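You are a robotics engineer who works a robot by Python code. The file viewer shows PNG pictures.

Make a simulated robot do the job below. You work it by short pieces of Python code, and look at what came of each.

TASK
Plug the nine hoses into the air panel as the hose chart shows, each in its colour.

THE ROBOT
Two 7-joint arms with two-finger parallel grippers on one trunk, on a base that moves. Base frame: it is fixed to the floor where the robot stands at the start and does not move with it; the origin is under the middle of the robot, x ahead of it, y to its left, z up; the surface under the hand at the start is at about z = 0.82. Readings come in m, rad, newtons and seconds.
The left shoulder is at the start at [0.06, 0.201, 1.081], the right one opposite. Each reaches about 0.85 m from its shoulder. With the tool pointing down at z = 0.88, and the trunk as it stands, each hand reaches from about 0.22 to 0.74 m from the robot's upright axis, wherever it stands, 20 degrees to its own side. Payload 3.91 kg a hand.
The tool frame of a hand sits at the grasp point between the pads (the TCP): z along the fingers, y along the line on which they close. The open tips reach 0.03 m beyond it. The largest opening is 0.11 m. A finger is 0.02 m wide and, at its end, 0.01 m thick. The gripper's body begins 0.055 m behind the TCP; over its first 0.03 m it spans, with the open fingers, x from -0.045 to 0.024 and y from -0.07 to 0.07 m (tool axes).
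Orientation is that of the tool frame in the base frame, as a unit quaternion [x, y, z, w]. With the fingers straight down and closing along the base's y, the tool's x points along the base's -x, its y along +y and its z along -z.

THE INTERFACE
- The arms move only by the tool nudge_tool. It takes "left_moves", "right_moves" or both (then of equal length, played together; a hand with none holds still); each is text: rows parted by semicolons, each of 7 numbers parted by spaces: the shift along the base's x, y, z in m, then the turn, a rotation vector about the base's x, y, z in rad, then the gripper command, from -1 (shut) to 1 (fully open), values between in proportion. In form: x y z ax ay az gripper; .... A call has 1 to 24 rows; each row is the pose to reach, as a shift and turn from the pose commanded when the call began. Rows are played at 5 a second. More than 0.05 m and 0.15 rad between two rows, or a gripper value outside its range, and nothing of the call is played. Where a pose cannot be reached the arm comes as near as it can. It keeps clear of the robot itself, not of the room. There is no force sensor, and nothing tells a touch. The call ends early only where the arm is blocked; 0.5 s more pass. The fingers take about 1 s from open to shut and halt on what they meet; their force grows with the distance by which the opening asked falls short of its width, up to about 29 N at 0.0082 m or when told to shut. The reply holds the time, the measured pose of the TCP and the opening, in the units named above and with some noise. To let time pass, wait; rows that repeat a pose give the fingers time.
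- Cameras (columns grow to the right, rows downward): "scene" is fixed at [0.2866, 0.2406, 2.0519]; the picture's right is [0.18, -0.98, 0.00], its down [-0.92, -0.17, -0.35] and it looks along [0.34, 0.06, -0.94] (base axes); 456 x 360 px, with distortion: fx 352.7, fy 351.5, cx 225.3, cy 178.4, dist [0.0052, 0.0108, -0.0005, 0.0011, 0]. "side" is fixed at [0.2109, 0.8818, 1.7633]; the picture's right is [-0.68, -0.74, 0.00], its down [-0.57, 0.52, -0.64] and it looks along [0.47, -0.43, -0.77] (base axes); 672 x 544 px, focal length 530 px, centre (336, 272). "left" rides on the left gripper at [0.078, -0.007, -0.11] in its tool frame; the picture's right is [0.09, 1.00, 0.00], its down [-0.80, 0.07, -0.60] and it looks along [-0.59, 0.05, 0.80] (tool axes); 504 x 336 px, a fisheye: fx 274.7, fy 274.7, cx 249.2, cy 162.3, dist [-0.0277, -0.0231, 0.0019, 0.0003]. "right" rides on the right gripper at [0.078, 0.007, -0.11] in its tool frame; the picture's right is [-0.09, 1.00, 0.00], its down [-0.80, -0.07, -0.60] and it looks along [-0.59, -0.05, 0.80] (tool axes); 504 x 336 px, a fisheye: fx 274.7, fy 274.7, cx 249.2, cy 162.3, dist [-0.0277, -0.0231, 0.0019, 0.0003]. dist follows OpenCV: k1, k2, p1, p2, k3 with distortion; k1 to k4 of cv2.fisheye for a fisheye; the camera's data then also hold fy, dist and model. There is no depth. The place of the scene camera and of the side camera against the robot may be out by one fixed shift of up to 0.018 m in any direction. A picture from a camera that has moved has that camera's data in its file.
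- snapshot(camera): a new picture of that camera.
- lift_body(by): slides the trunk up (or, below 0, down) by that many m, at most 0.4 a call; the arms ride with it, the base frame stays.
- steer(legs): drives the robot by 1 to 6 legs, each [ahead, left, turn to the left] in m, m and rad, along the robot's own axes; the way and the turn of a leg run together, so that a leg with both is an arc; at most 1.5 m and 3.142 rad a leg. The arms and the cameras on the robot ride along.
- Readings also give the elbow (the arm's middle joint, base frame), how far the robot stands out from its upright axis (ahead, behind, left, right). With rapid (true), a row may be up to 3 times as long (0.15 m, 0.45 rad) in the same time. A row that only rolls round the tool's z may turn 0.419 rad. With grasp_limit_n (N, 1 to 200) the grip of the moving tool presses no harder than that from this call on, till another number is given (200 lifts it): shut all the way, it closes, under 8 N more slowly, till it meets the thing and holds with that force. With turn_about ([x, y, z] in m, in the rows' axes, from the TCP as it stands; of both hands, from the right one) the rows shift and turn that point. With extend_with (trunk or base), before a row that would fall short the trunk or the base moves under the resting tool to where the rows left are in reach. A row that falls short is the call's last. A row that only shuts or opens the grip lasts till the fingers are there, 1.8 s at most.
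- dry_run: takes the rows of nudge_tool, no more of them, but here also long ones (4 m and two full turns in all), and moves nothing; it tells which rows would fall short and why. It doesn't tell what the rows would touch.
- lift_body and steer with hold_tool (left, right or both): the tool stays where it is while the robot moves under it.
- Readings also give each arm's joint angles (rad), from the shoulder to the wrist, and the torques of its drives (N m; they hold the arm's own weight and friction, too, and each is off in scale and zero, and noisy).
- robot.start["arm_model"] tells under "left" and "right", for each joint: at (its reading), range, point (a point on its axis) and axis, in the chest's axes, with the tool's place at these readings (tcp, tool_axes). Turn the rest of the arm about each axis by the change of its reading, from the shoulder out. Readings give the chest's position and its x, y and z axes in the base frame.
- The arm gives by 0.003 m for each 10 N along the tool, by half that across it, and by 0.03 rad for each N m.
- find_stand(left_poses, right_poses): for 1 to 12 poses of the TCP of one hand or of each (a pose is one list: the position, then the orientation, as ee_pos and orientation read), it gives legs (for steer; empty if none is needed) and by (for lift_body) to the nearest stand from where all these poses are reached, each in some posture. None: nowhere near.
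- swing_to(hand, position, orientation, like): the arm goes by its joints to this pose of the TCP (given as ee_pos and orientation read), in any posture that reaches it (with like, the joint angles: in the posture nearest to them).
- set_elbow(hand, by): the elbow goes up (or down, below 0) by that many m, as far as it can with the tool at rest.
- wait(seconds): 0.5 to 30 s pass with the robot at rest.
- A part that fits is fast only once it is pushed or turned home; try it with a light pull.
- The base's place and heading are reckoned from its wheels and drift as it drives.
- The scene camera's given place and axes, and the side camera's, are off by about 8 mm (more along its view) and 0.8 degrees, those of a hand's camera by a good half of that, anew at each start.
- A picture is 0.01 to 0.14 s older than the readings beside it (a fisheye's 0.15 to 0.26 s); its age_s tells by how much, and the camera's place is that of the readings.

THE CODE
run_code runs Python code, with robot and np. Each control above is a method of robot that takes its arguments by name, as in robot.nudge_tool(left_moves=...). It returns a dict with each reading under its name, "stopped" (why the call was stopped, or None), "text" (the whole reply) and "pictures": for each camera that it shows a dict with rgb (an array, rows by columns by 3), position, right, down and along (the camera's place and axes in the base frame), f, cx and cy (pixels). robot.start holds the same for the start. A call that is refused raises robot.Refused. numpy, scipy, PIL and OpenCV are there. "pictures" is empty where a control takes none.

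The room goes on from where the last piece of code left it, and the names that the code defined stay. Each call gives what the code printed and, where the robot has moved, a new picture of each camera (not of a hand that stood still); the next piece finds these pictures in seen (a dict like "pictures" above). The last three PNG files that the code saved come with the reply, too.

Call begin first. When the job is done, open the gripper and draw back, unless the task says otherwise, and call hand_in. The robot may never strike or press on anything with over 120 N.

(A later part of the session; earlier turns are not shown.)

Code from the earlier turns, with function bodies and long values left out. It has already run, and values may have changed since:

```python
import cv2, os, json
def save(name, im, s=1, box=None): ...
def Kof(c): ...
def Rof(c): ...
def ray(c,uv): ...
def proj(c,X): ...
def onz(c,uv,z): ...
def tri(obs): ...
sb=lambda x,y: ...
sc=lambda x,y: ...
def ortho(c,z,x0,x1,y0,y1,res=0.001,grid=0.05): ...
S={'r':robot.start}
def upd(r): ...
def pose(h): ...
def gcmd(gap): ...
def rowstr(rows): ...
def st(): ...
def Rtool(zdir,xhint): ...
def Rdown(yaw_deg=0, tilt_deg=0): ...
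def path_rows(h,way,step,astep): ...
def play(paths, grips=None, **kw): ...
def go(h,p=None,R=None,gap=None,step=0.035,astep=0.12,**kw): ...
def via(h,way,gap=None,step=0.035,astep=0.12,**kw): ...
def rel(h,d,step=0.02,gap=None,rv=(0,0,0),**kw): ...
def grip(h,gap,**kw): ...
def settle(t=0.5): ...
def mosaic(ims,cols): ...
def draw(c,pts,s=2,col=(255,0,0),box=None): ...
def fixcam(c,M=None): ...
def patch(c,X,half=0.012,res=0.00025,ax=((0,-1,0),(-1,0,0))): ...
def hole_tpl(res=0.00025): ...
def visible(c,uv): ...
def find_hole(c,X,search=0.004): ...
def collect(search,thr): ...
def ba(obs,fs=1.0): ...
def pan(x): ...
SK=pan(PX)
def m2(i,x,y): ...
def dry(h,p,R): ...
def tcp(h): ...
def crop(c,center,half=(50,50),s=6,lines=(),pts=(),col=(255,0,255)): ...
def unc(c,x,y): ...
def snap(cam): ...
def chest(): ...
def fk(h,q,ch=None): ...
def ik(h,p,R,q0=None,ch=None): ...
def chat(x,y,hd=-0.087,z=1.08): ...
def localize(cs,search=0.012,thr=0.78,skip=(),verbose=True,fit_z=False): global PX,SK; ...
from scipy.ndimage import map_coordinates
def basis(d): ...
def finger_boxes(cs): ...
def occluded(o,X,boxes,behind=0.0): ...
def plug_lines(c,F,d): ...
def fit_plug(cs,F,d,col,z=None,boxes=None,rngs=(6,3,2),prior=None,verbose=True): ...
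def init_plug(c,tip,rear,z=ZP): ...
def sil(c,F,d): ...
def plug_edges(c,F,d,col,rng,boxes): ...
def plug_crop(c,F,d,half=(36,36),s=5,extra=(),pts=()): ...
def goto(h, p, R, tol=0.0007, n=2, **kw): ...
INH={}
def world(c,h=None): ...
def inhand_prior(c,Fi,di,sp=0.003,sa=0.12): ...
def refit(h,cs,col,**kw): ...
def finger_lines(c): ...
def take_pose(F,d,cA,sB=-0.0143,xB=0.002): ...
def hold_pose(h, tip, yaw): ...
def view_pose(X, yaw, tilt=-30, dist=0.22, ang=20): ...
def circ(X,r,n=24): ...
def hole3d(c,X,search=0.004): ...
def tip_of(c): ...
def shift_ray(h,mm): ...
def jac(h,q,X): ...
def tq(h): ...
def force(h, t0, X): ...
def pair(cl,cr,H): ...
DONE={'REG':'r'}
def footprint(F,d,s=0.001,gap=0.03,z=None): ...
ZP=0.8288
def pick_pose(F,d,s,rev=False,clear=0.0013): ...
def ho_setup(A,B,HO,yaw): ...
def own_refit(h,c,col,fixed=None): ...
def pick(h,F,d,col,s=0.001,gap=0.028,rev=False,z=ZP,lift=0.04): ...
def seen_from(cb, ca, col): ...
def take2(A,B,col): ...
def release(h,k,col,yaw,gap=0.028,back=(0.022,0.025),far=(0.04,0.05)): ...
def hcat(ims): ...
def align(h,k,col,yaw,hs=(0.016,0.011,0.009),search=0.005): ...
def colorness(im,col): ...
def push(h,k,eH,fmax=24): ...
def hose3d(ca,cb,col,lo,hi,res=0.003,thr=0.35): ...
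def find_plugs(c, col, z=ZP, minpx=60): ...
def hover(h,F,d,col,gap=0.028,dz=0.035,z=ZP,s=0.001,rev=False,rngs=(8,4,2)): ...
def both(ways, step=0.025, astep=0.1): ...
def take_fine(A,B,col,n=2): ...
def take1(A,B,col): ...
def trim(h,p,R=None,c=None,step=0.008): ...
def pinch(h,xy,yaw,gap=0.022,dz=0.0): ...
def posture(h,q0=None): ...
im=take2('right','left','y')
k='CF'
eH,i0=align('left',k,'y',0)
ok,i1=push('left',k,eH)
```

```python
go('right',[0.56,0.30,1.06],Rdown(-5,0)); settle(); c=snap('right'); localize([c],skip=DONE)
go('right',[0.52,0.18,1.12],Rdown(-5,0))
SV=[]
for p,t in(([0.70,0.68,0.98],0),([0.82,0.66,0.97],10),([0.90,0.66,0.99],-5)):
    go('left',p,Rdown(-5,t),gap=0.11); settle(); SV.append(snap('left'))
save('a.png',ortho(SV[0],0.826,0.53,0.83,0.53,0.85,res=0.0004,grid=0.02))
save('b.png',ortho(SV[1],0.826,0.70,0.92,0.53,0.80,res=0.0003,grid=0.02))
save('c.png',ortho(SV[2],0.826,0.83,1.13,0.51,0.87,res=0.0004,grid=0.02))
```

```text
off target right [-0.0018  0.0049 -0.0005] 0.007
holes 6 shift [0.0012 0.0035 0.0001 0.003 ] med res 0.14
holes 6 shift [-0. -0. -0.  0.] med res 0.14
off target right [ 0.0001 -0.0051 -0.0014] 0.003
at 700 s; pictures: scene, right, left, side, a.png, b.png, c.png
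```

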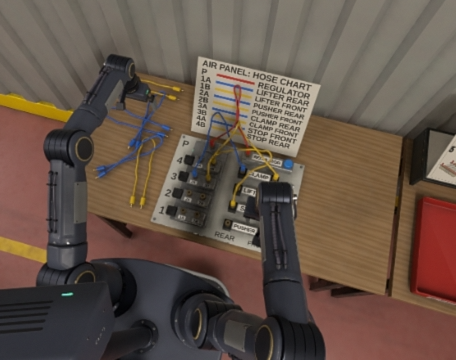

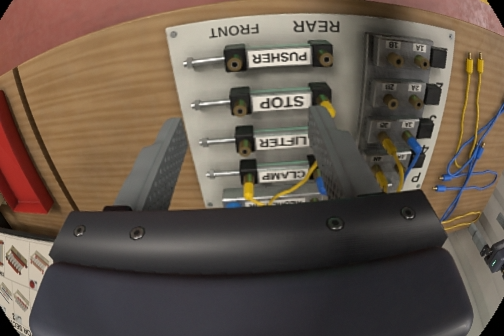

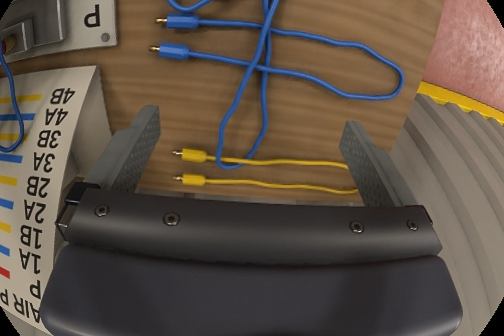

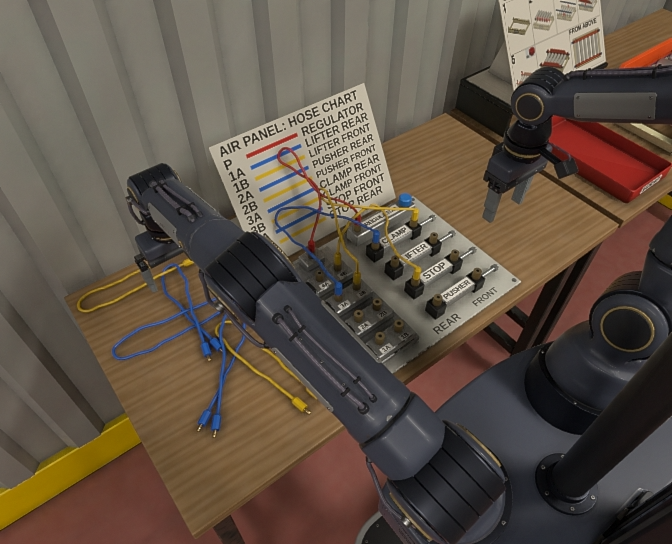

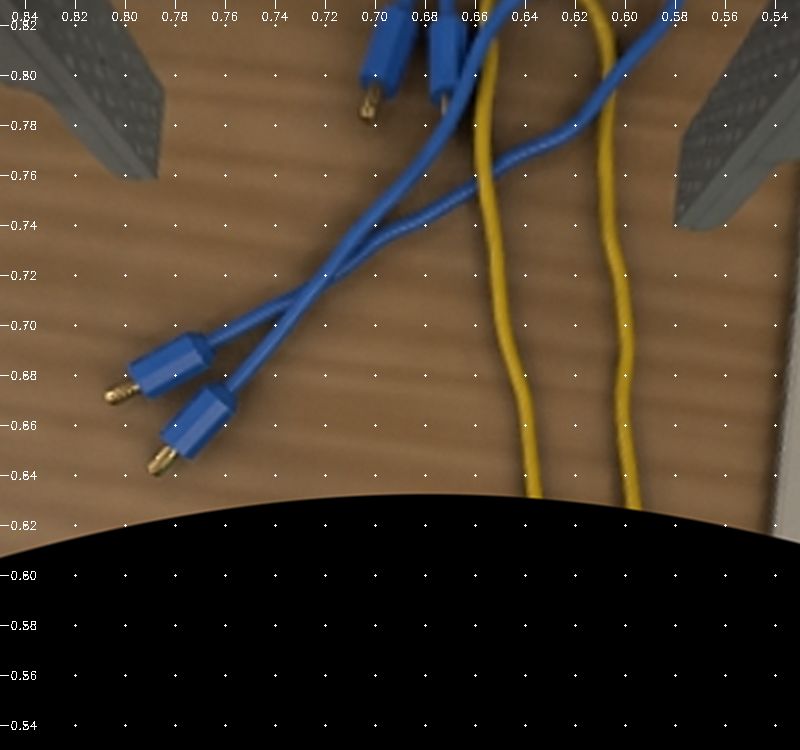

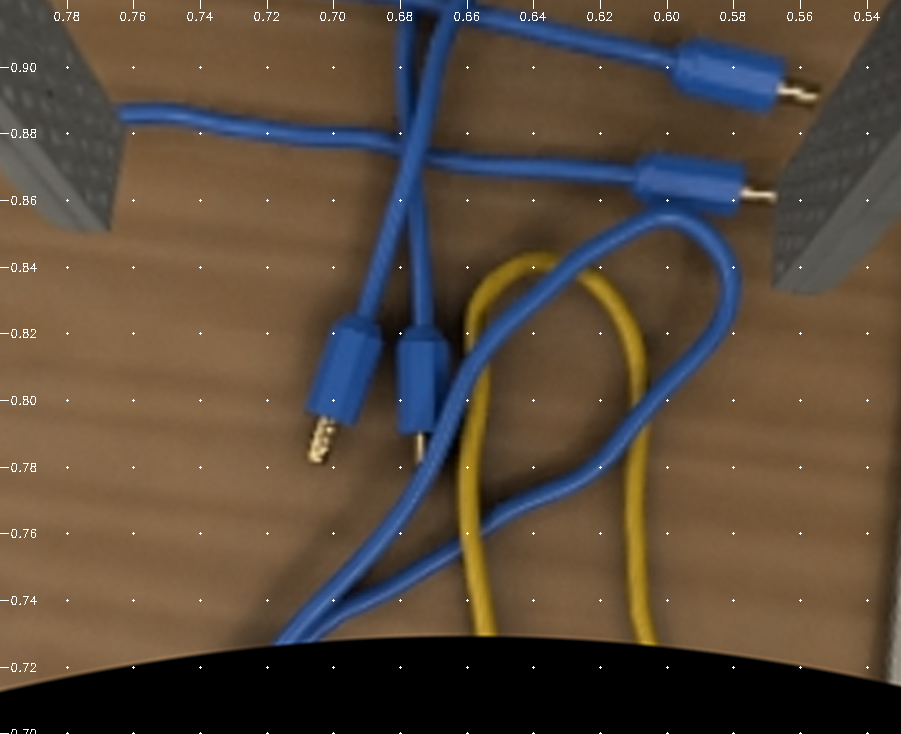

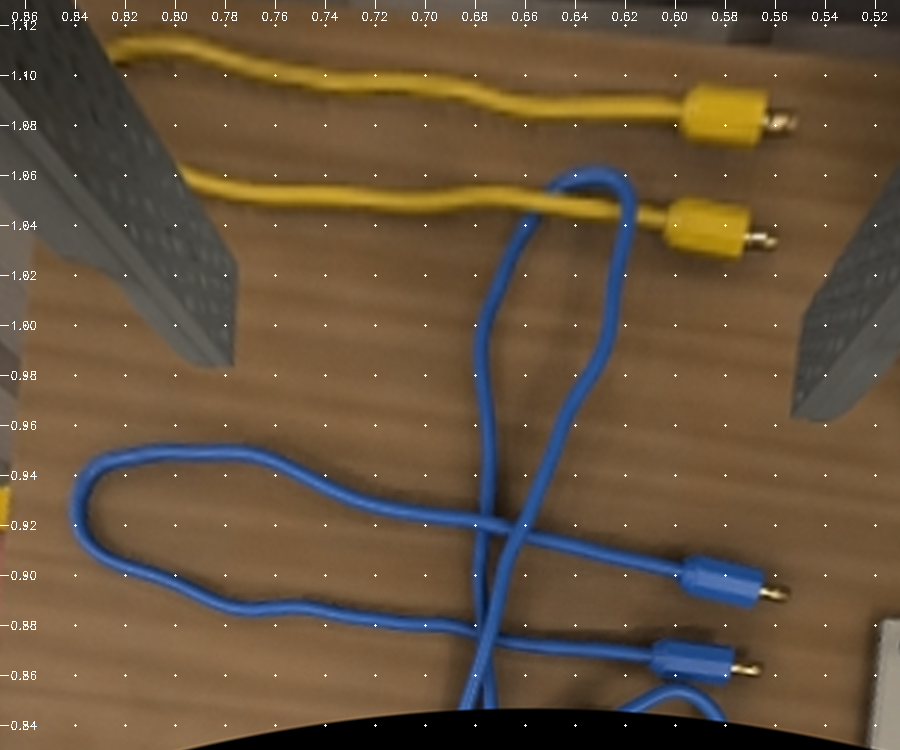

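```python
im=pinch('left',(0.826,0.582),-8,gap=0.02)
go('right',[0.56,0.36,1.10],Rdown(-75,65),gap=0.10)
via('left',[([0.82,0.60,0.93],None),([0.78,0.66,1.04],None)],step=0.015); settle(); cr=snap('right'); i1=cr['rgb'][:200,60:440]
via('left',[([0.75,0.70,1.18],None)],step=0.015); settle(); cr=snap('right'); st()
save('a.png',hcat([im,cv2.resize(np.hstack([i1,cr['rgb'][:200,60:440]]),None,fx=1.6,fy=1.6)]))
```

```text
[0.8263 0.5815 0.8523] [-0.2  0.   0.5] gap 0.005
left [0.7505 0.6973 1.1798] z [ 0.     0.002 -1.   ] x [-0.99  0.14  0.  ] gap 0.005 q [-0.06  0.49 -0.09  1.13 -0.31  1.52 -0.05]
right [0.5601 0.3633 1.1003] z [-0.244  0.872 -0.425] x [-0.109  0.411  0.905] gap 0.0997 q [-0.03  0.5  -0.04  1.87  0.75  1.31  0.87]
t 716.6 base [0.1937, 0.4528, -0.095] chest [0.1944, 0.4526, 1.1211]
at 717 s; pictures: scene, right, left, side, a.png
```

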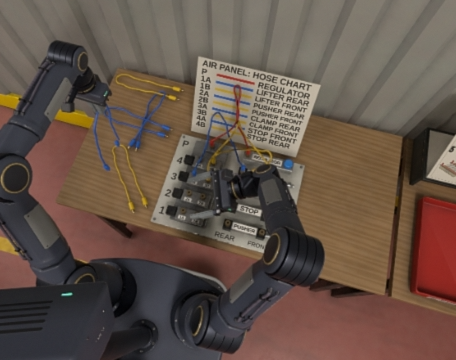

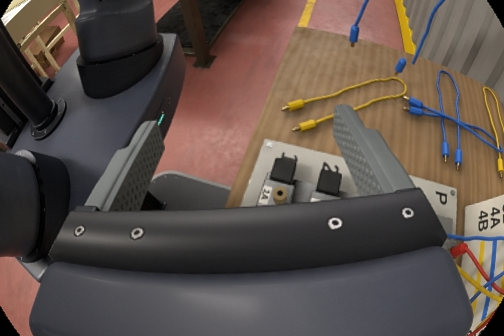

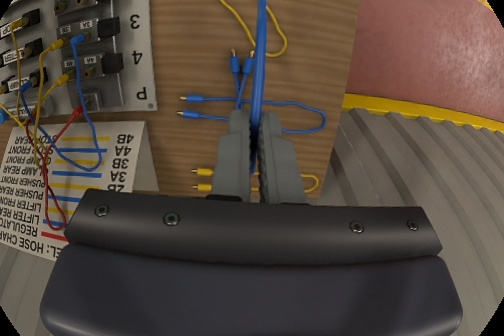

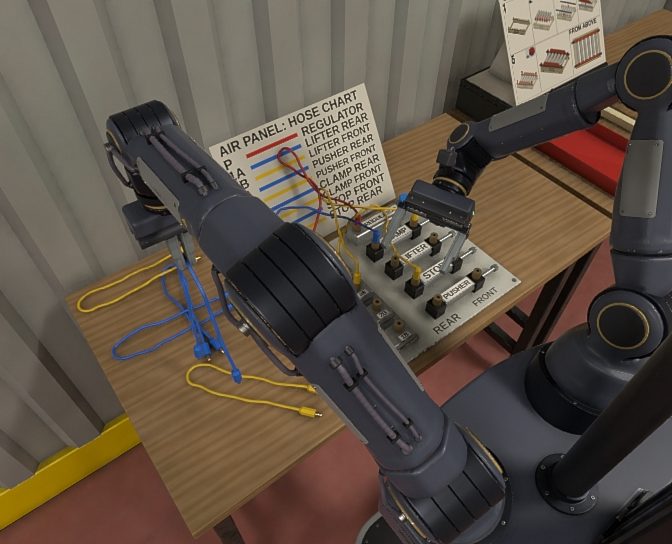

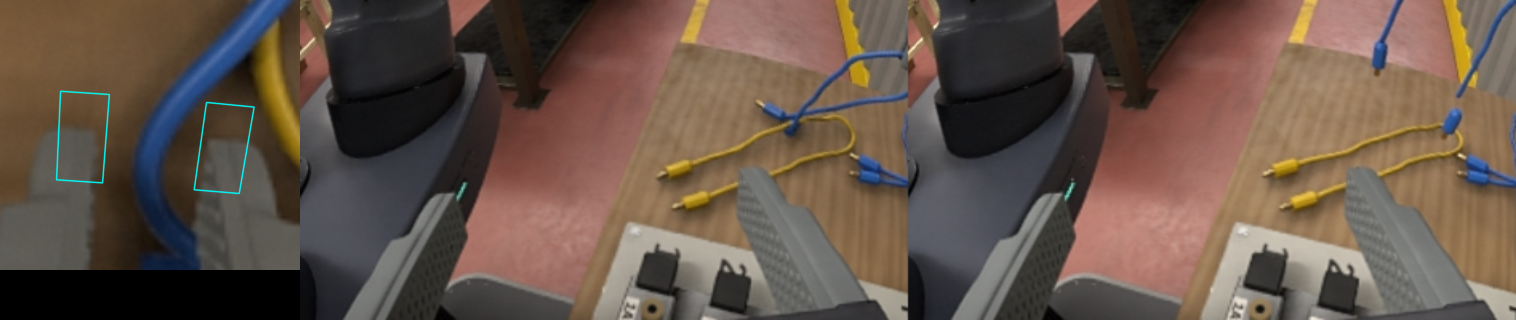

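```python
cr=snap('right'); cs=snap('side'); cc=snap('scene')
print(tri([(cr,(354,35)),(cs,(236,376))]),tri([(cr,(401,66)),(cc,(117,143))]))
save('a.png',hcat([crop(cr,(395,50),(50,45),6),crop(cs,(215,345),(45,45),6),crop(cc,(115,140),(34,34),8)]))
```

```text
(array([0.6496, 0.7077, 0.9465]), [array([-1.2,  0.4]), array([-1. , -0.9])]) (array([0.7637, 0.722 , 0.8915]), [array([2.1, 0.1]), array([-0.3,  1.1])])
at 719 s; pictures: a.png
```

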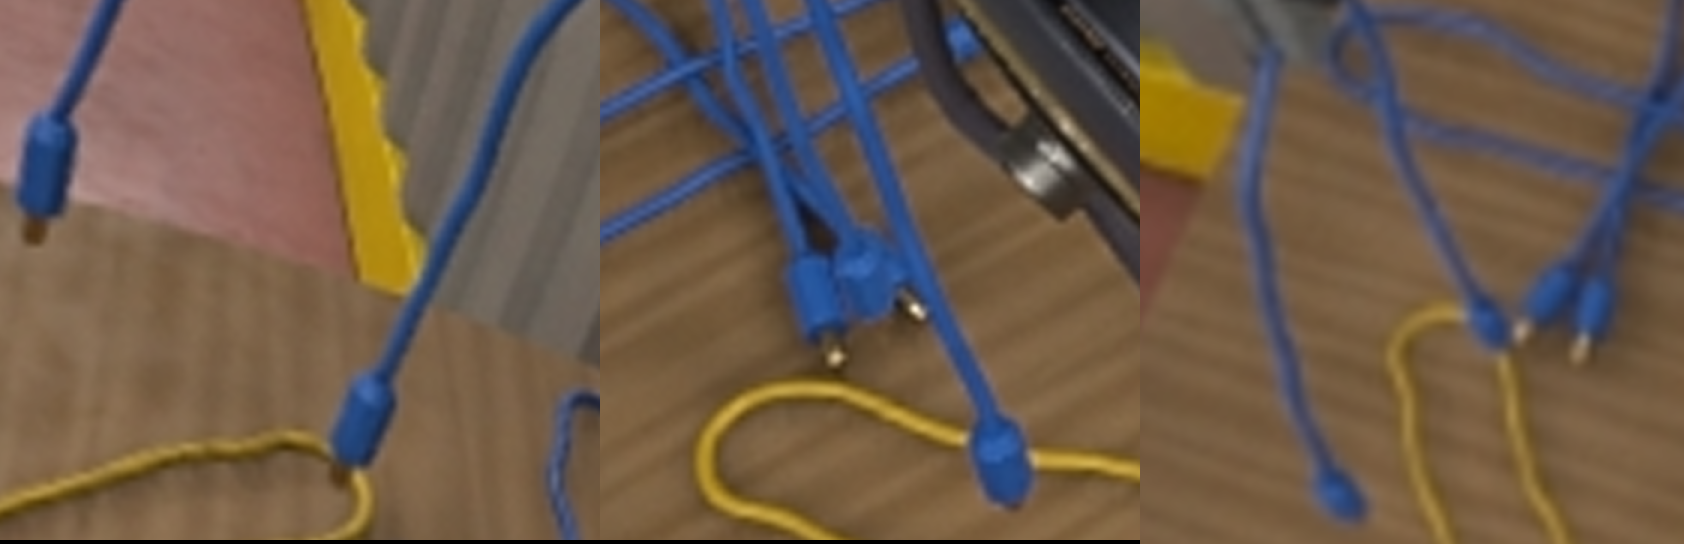

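```python
via('left',[([0.69,0.78,1.18],None),([0.69,0.78,1.10],None),([0.69,0.73,1.03],None),([0.69,0.66,0.95],None),([0.69,0.60,0.89],None)],step=0.015); settle(); cr=snap('right'); i1=cr['rgb'][:200,160:460]
grip('left',0.03); rel('left',[0,0,0.08])
go('left',[0.66,0.74,0.98],Rdown(-80,0),gap=0.11); settle(); cl=snap('left'); PLs=find_plugs(cl,'b'); st()
save('a.png',hcat([cv2.resize(i1,None,fx=2,fy=2),cv2.resize(cl['rgb'][:200,60:440],None,fx=2,fy=2)]))
```

```text
blob [0.5292 0.7609 0.8288] [-0.81 -0.58  0.  ] 225 hose 0.00/0.00
left [0.6592 0.742  0.9787] z [ 0.002 -0.001 -1.   ] x [-0.176  0.984 -0.002] gap 0.1095 q [ 0.35  0.46  0.12  1.8  -0.53  0.86 -1.2 ]
right [0.56   0.3635 1.1002] z [-0.244  0.872 -0.425] x [-0.109  0.411  0.905] gap 0.0997 q [-0.03  0.5  -0.04  1.87  0.75  1.31  0.87]
t 732.8 base [0.1937, 0.4528, -0.095] chest [0.1941, 0.4528, 1.1216]
at 733 s; pictures: scene, left, side, a.png
```

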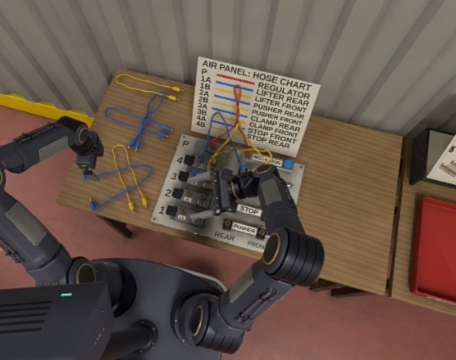

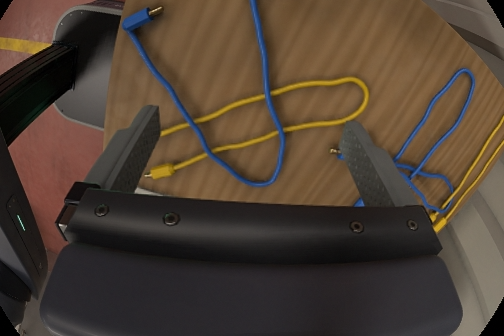

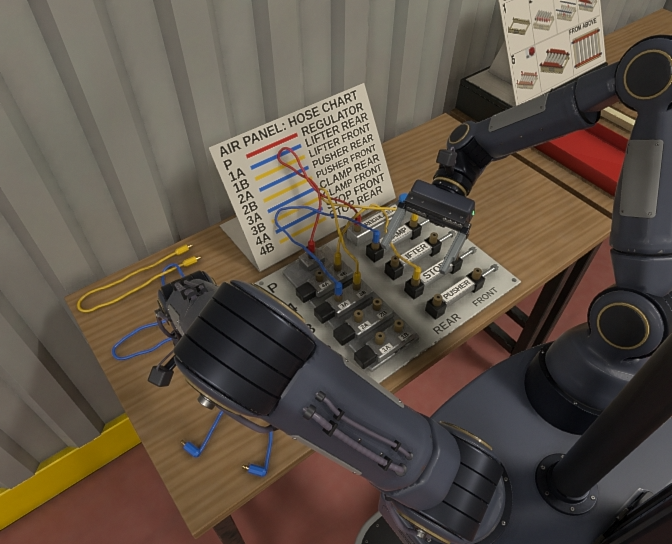

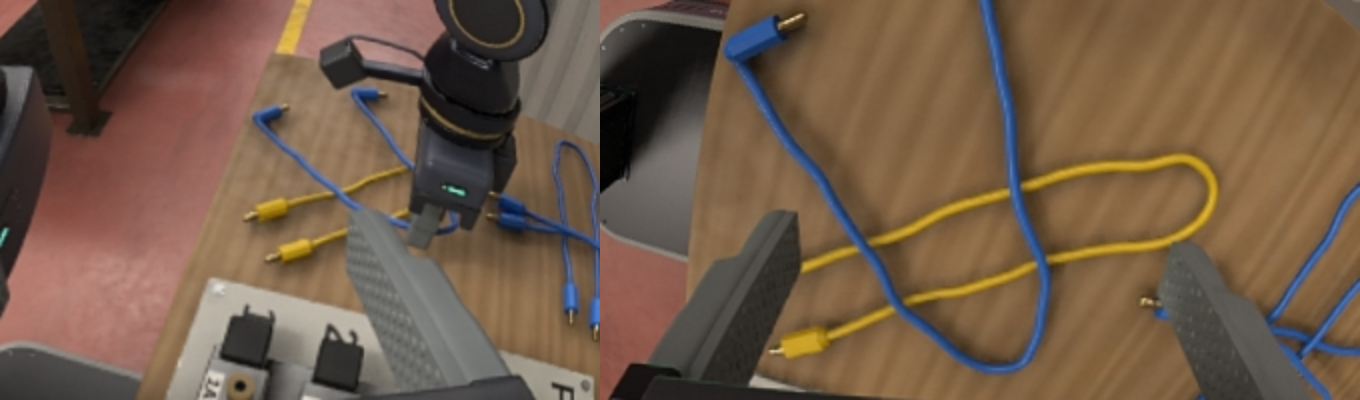

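```python
F,d=fit_plug([cl],*init_plug(cl,(60+(806-600)/2,17/2),(60+(728-600)/2,52/2),ZP),'b',z=ZP)
p,R=pick_pose(F,d,0.001); dry('left',p,R)
F,d,i0=hover('left',F,d,'b'); st(); save('a.png',i0,1.5)
```

```text
plug F [0.5502 0.7754 0.8288] d [ 0.839  0.544 -0.   ] edges [36] rms 0.45 bias 0.01
every row is in reach
plug F [0.5511 0.7746 0.8288] d [ 0.844  0.537 -0.   ] edges [31] rms 0.12 bias 0.09
left [0.5504 0.7751 0.8863] z [ 0.  0. -1.] x [0.84  0.543 0.   ] gap 0.0283 q [ 0.68  0.48  0.18  2.16 -0.92  0.49 -2.18]
right [0.56   0.3636 1.1002] z [-0.244  0.872 -0.425] x [-0.109  0.411  0.905] gap 0.0997 q [-0.03  0.5  -0.04  1.87  0.75  1.31  0.87]
t 735.8 base [0.1937, 0.4528, -0.095] chest [0.1935, 0.4524, 1.1199]
at 736 s; pictures: scene, left, side, a.png
```

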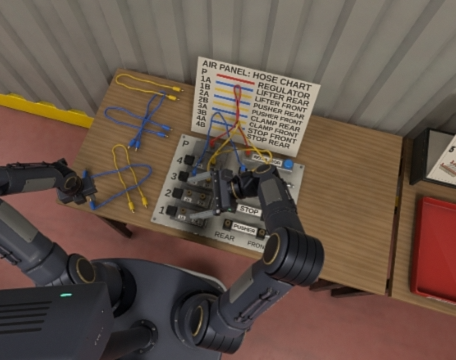

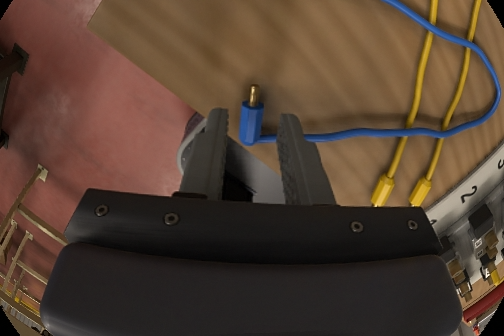

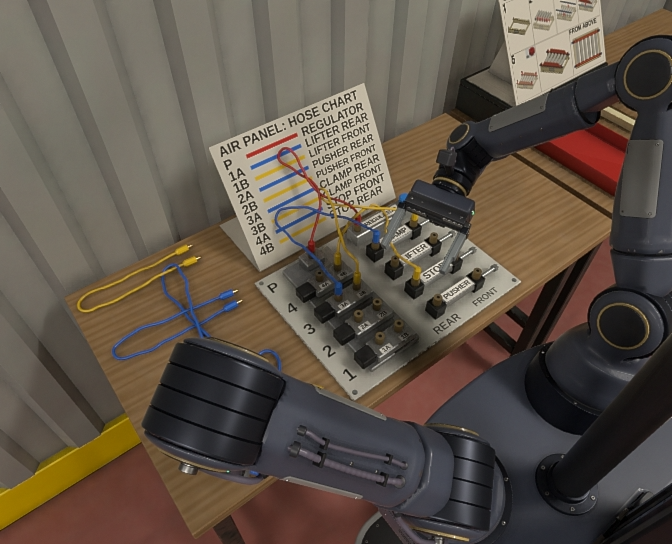

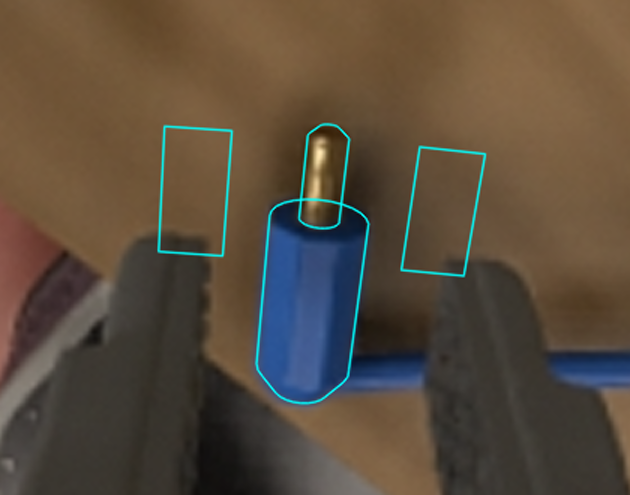

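```python
im=pick('left',F,d,'b')
go('left',[0.59,0.72,0.98],Rdown(-120),step=0.02)
im2=ho_setup('left','right',np.array([0.62,0.66,1.06]),-95)
im3=take1('left','right','b')
save('a.png',hcat([im[:,720:],im2,im3])); st()
```

```text
plug F [0.5514 0.7734 0.8288] d [ 0.848  0.53  -0.   ] edges [30] rms 0.08 bias 0.05
err mm [ 0.2  0.1 -0.7] force [-0.6 -0.2  2.1]
own refit mm [-0.61  0.39 -0.  ]
gap 0.0138 in hand [-0.0016  0.0004  0.022 ]
seen shift mm [-0.  -1.   1.4]
B off mm [ 1.4 -0.9  8. ]
seen shift mm [ 0.  -1.  -0.6]
B off mm [ 1.  -0.9 -1.3]
seen shift mm [-0.  -1.4  0.7]
B off mm [ 0.6 -0.2 -1.3]
in B [ 6.3647  0.     40.8484]
left [0.6212 0.6594 1.0812] z [ 0.003 -0.003 -1.   ] x [ 0.093  0.996 -0.003] gap 0.0138 q [ 0.24  0.24  0.32  1.87 -0.47  1.12 -1.26]
right [0.6159 0.6156 1.0656] z [ 0.085  0.948 -0.306] x [0.025 0.305 0.952] gap 0.0319 q [-0.33  0.9   0.25  1.8   1.57  0.6   0.58]
t 753.0 base [0.1937, 0.4528, -0.095] chest [0.1938, 0.4528, 1.1196]
at 753 s; pictures: scene, right, left, side, a.png
```

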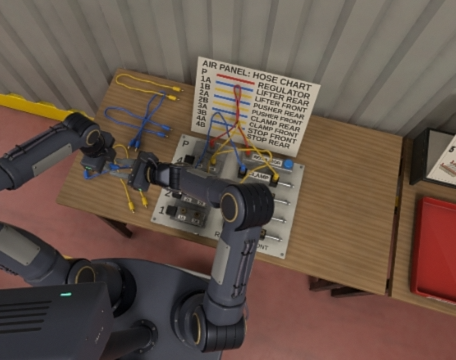

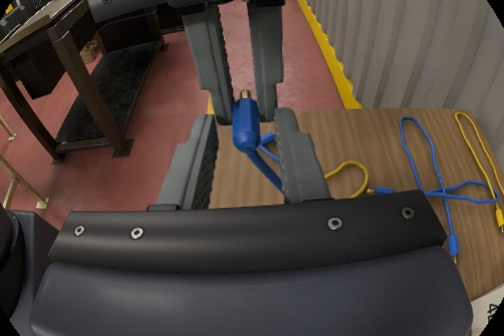

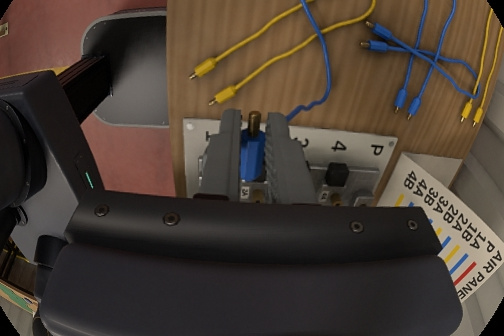

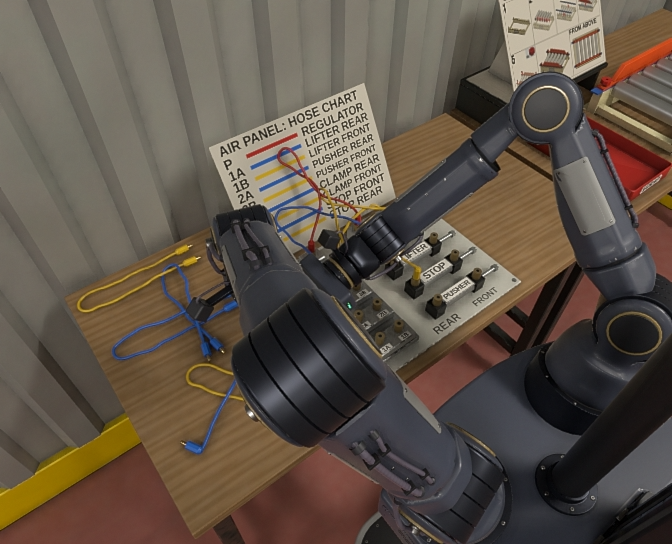

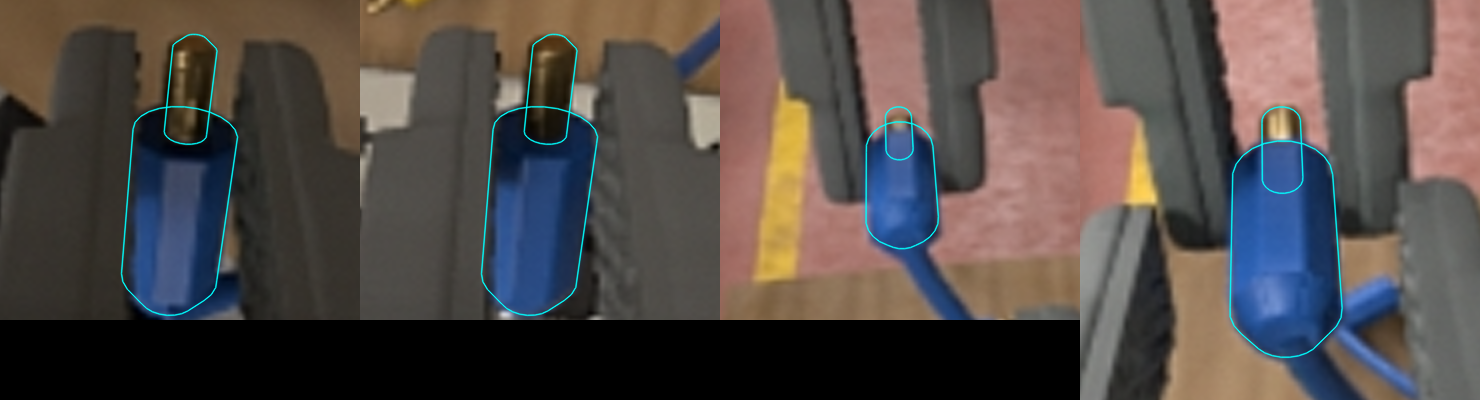

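```python
def find_plugs(c,col,z=ZP,minpx=150):
    ctr=onz(c,(250,90),z); im,W=patch(c,ctr,half=0.15,res=0.0005)
    m=(colorness(im,col)>0.5).astype(np.uint8); dt=cv2.distanceTransform(m,cv2.DIST_L2,5)*0.0005
    n,lab=cv2.connectedComponents((dt>0.0052).astype(np.uint8)); out=[]; cn=colorness(c['rgb'],col)
    for i in range(1,n):
        X=W[lab==i]
        if len(X)<minpx: continue
        mu=X.mean(0); d=np.linalg.svd(X-mu,full_matrices=False)[2][0]
        def hose(sg):
            a,b=basis(d); best=0
            for ang in np.linspace(-1.9,1.9,31):
                e=sg*d*np.cos(ang)+a*np.sin(ang); u=proj(c,mu+sg*d*0.015+np.linspace(0.011,0.022,6)[:,None]*e)
                best=max(best,map_coordinates(cn,[u[:,1],u[:,0]],order=1).mean())
            return best
        h1,h2=hose(1),hose(-1)
        if h1>h2: d=-d
        out.append((mu+d*0.0138,d)); print('blob',out[-1][0],d.round(2),len(X),'hose %.2f/%.2f'%(max(h1,h2),min(h1,h2)))
    return out
im=take2('left','right','b')
via('right',[hold_pose('right',[0.60,0.52,1.05],-25)],step=0.025,astep=0.1)
go('left',[0.66,0.80,0.97],Rdown(-110,0),gap=0.09); settle(); cl=snap('left')
PLs=find_plugs(cl,'b'); save('a.png',hcat([im,cl['rgb'][:200,100:400].repeat(2,0).repeat(2,1)])); st()
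```

```text
gap 0.0137
own refit mm [-0.23 -0.56 -0.14]
(array([ 0.0061, -0.0006,  0.0407]), array([0.304 , 0.    , 0.9527]))
blob [0.8014 0.6582 0.8288] [ 0.08 -1.    0.  ] 319 hose 1.00/0.58
blob [0.649  0.7695 0.8288] [ 0.09  1.   -0.  ] 353 hose 1.00/0.00
left [0.6596 0.7981 0.9696] z [ 0.003 -0.    -1.   ] x [0.345 0.938 0.   ] gap 0.0899 q [ 0.56  0.47  0.21  1.74 -0.56  0.88 -1.86]
right [0.5953 0.5236 1.1048] z [ 0.273 -0.127 -0.954] x [-0.861  0.411 -0.301] gap 0.0137 q [-1.28  0.78 -0.52  1.55 -0.18  1.04  1.26]
t 765.1 base [0.1937, 0.4528, -0.095] chest [0.1931, 0.4545, 1.1192]
at 765 s; pictures: scene, right, left, side, a.png
```

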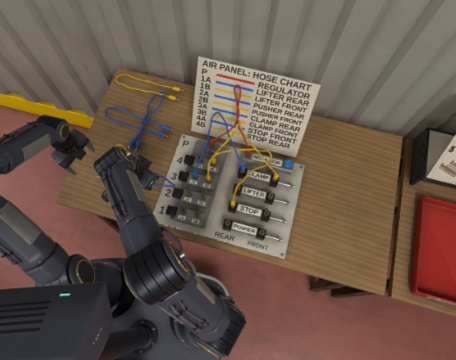

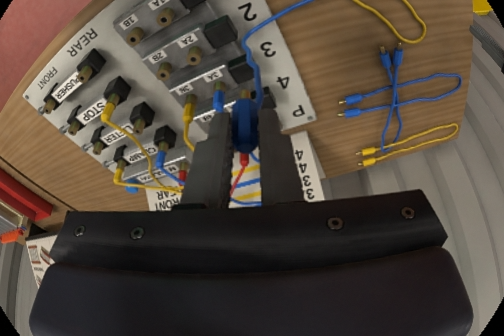

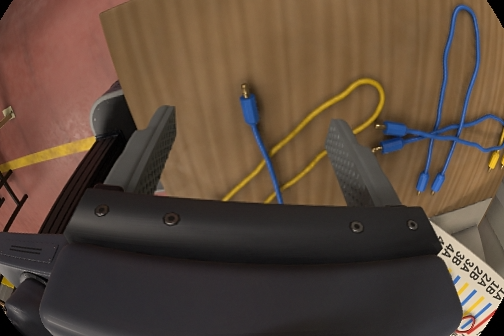

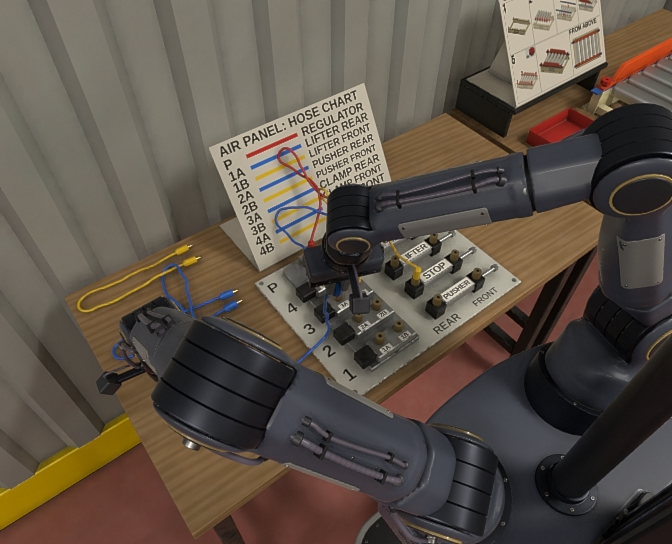

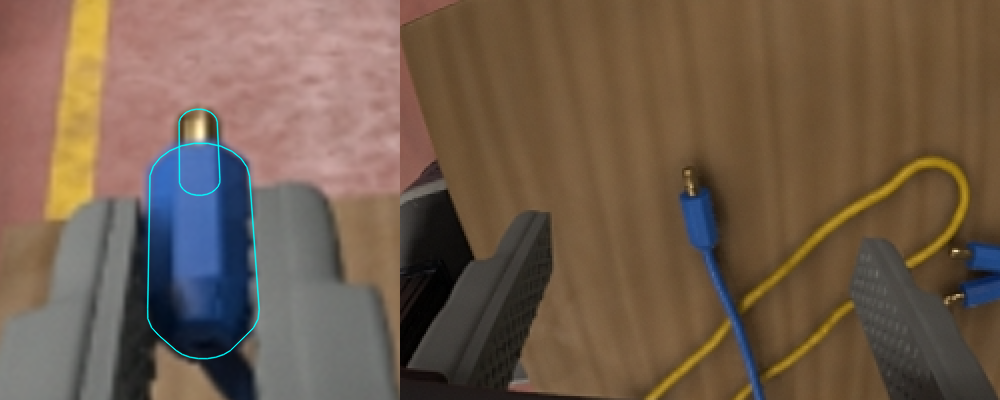

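```python
F,d,i0=hover('left',*PLs[1],'b'); im=pick('left',F,d,'b'); k='LR'
both([{'right':hold_pose('right',[0.60,0.44,1.10],-15),'left':([0.63,0.76,1.08],Rdown(-95))},
      {'right':hold_pose('right',[0.64,0.31,1.06],-5),'left':([0.58,0.69,1.14],Rdown(-95))},
      {'right':hold_pose('right',SK[k]+[-0.005,0.045,0.05],-5),'left':([0.58,0.65,1.13],Rdown(-95))}])
settle(); cr=snap('right'); st(); save('a.png',hcat([i0,im[:,720:],plug_crop(cr,*world(cr),(100,70),3,[circ(SK[k],0.008)])]))
```

```text
plug F [0.6492 0.7708 0.8288] d [0.065 0.998 0.   ] edges [34] rms 0.10 bias -0.02
plug F [0.6493 0.7726 0.8288] d [0.065 0.998 0.   ] edges [34] rms 0.11 bias 0.00
err mm [-2.1 -0.5  0.3] force [-0.3  0.   0.7]
own refit mm [0.67 0.41 0.  ]
gap 0.0138 in hand [-0.0003  0.0004  0.0222]
left [0.5807 0.6513 1.1302] z [ 0.007 -0.002 -1.   ] x [ 0.088  0.996 -0.001] gap 0.0138 q [ 0.19  0.07  0.35  1.91 -0.39  1.24 -1.26]
right [0.6751 0.3056 0.9858] z [ 0.305 -0.027 -0.952] x [-0.949  0.079 -0.307] gap 0.0137 q [-0.68  0.69 -0.5   1.86 -0.23  0.45  0.44]
t 778.8 base [0.1937, 0.4528, -0.095] chest [0.1928, 0.4531, 1.1206]
at 779 s; pictures: scene, right, left, side, a.png
```

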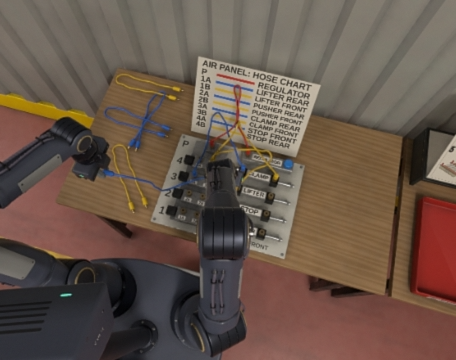

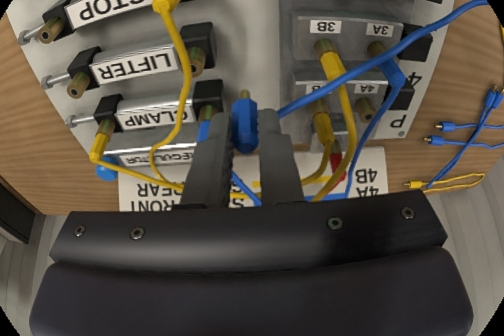

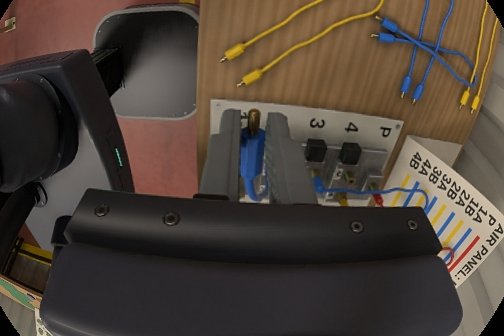

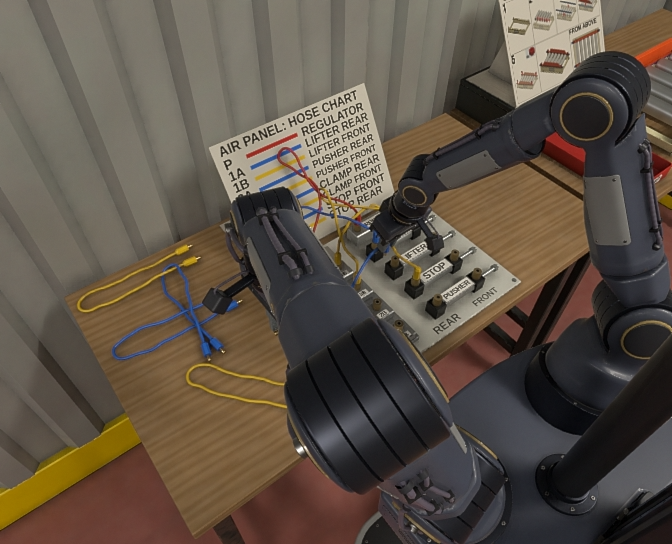

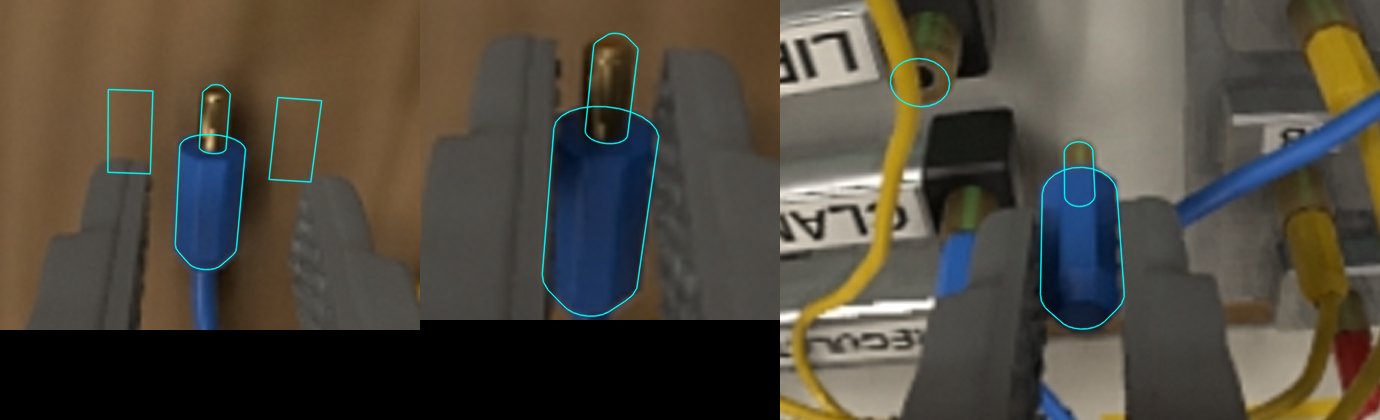

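```python
via('right',[hold_pose('right',SK[k]+[0,0.04,0.01],-5),hold_pose('right',SK[k]+[0,-0.012,0.008],-5),hold_pose('right',SK[k]+[0,0,0.012],-5)],step=0.01)
eH,i0=align('right',k,'b',-5,hs=(0.013,0.011,0.009)); save('a.png',i0,1.5)
```

```text
own refit mm [-0.01  0.29  0.02]
hole off [-0.9  1.6  0. ] score 0.74 rel [ -0.4   1.6 -11.8] lean [ 0.001 -0.001 -1.   ]
hole not seen 0.6013172268867493
hole off [1.4 2.1 0. ] score 0.67 rel [  0.8   2.2 -13. ] lean [-0.002 -0.001 -1.   ]
at 786 s; pictures: scene, right, side, a.png
```

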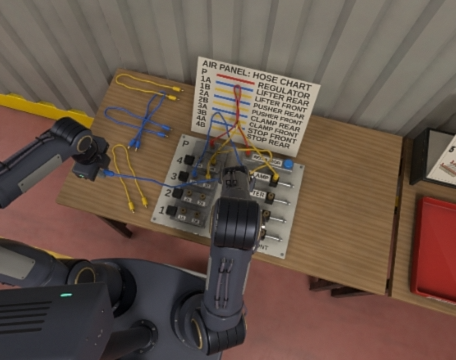

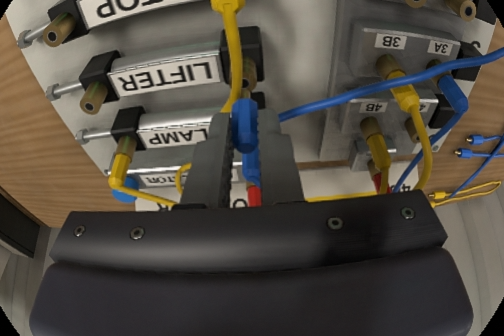

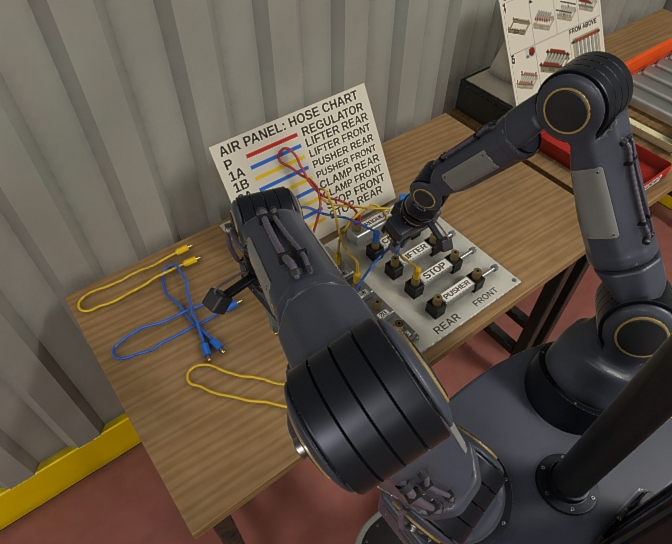

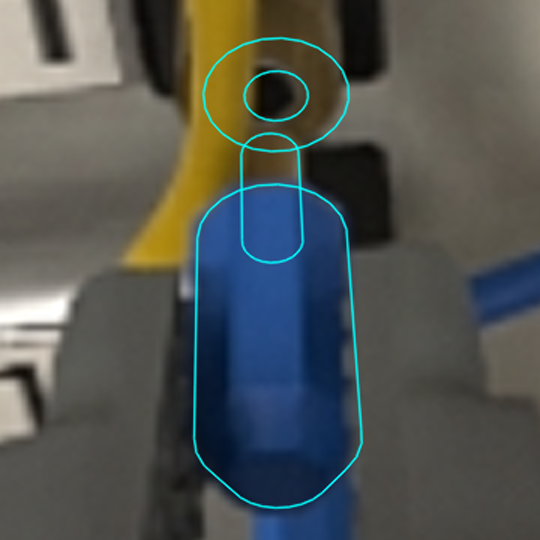

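```python
settle(); cr=snap('right'); cs=snap('side')
for kk in('LF','SF','LR'):
    H,s=hole3d(cr,SK[kk]); print(kk,None if H is None else ((H-SK[kk])*1000).round(1),s)
print(((tip_of(cr)-SK[k])*1000).round(1))
save('a.png',hcat([crop(cs,(400,255),(35,35),9),crop(cr,(235,95),(52,52),6)]))
```

```text
LF [ 0.6 -0.2  0. ] 0.8779648542404175
SF [ 0.4 -0.2  0. ] 0.8437198996543884
LR [1.5 2.  0. ] 0.665740966796875
[ 0.2  1.4 10.2]
at 791 s; pictures: scene, side, a.png
```

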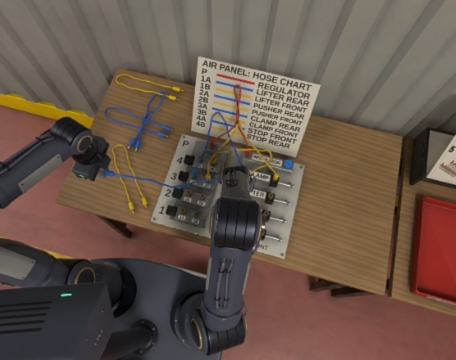

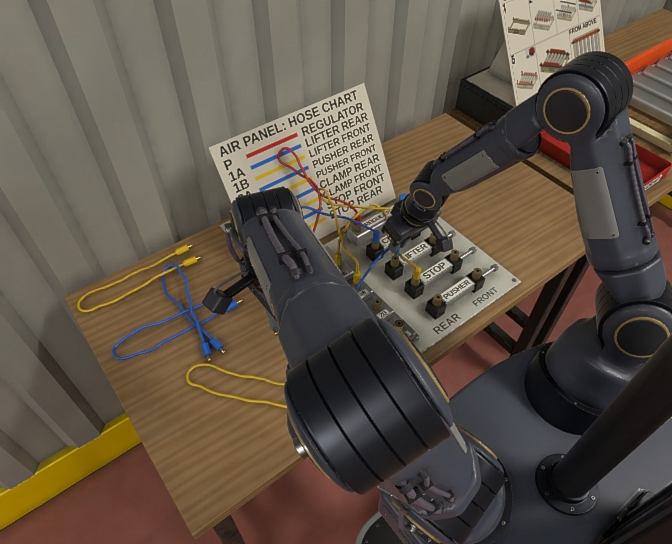

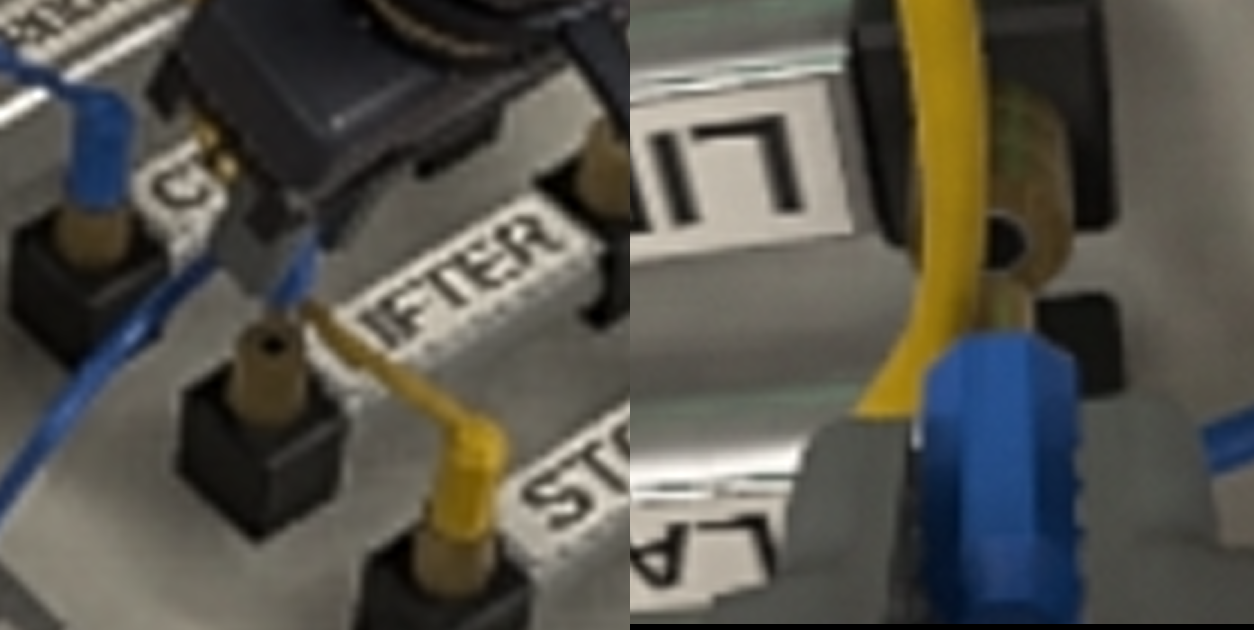

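```python
rel('left',[0,-0.03,-0.01])
rel('right',[0,-0.018,-0.004],step=0.006); rel('right',[0,-0.024,-0.008],step=0.006); settle(); rel('right',[0,0.02,0.008],step=0.008); rel('right',[0,0.021,0.006],step=0.008)
eH,i0=align('right',k,'b',-5,hs=(0.013,0.011,0.009)); save('a.png',i0,1.5)
```

```text
own refit mm [ 0.03 -0.09  0.01]
hole off [1.9 0.7 0. ] score 0.69 rel [  1.3   0.9 -13.7] lean [ 0.002 -0.    -1.   ]
hole not seen 0.5825866460800171
hole not seen 0.5937728881835938
at 806 s; pictures: scene, left, side, a.png
```

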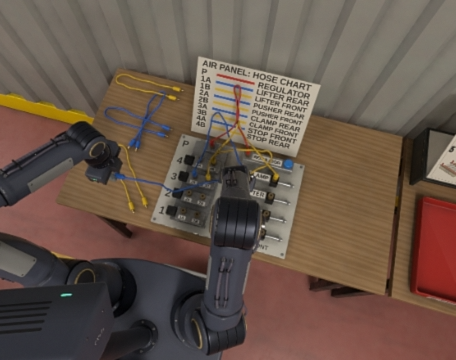

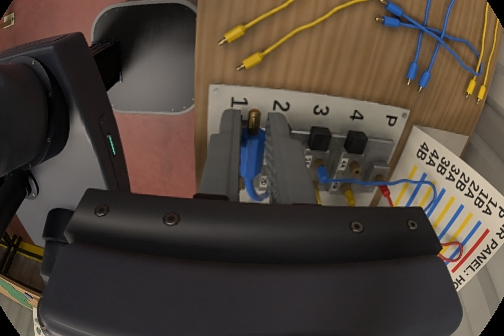

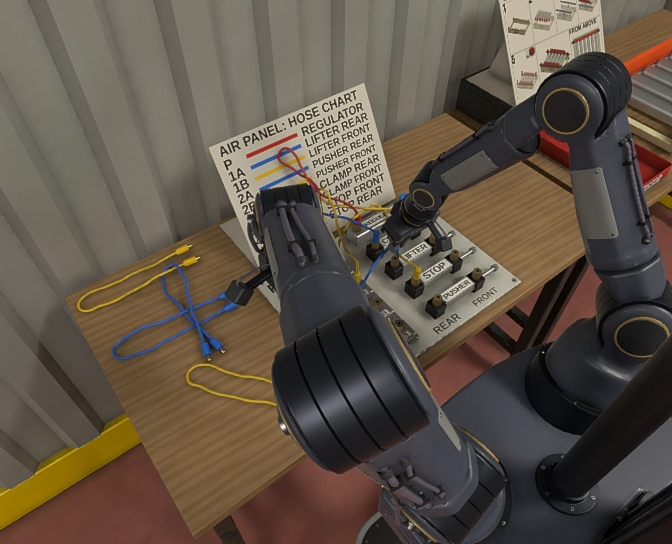

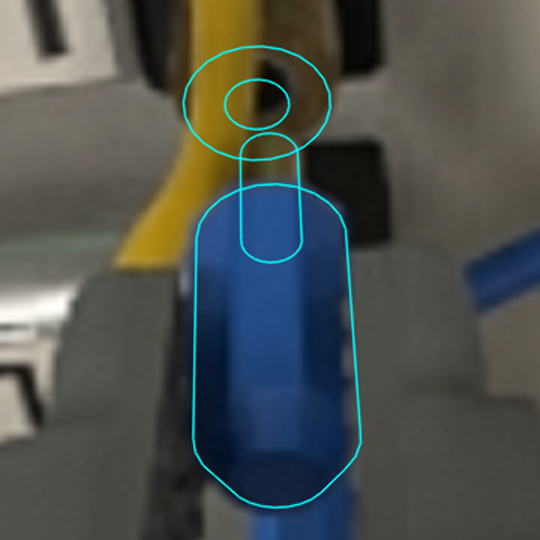

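```python
settle(); cr=snap('right'); im=plug_crop(cr,*world(cr),(45,45),6)
offs=[hole3d(cr,SK[kk])[0]-SK[kk] for kk in('LF','SF')]; Hn=SK[k]+np.mean(offs,0)
Hm=onz(cr,unc(cr,258,88),SK[k][2]); print((Hn-SK[k])*1000,(Hm-SK[k])*1000)
H=(Hn+Hm)/2; e=H-tip_of(cr); print(e*1000)
D=np.zeros(3)
for m in([e[0],0.03,0],[0,0,e[2]+0.003],[0,e[1]-0.03,0]):
    rel('right',m,step=0.008); D+=m
settle(); cr=snap('right'); cs=snap('side'); print((tip_of(cr)-H)*1000)
save('a.png',hcat([im,crop(cr,(245,105),(45,45),6),crop(cs,(400,255),(27,27),10)]))
```

```text
[-0.1876  1.9497  0.    ] [-0.2144  1.3113  0.    ]
[-1.7368 -0.3515 -8.0961]
[0.0131 0.1747 3.9696]
at 815 s; pictures: scene, right, side, a.png
```

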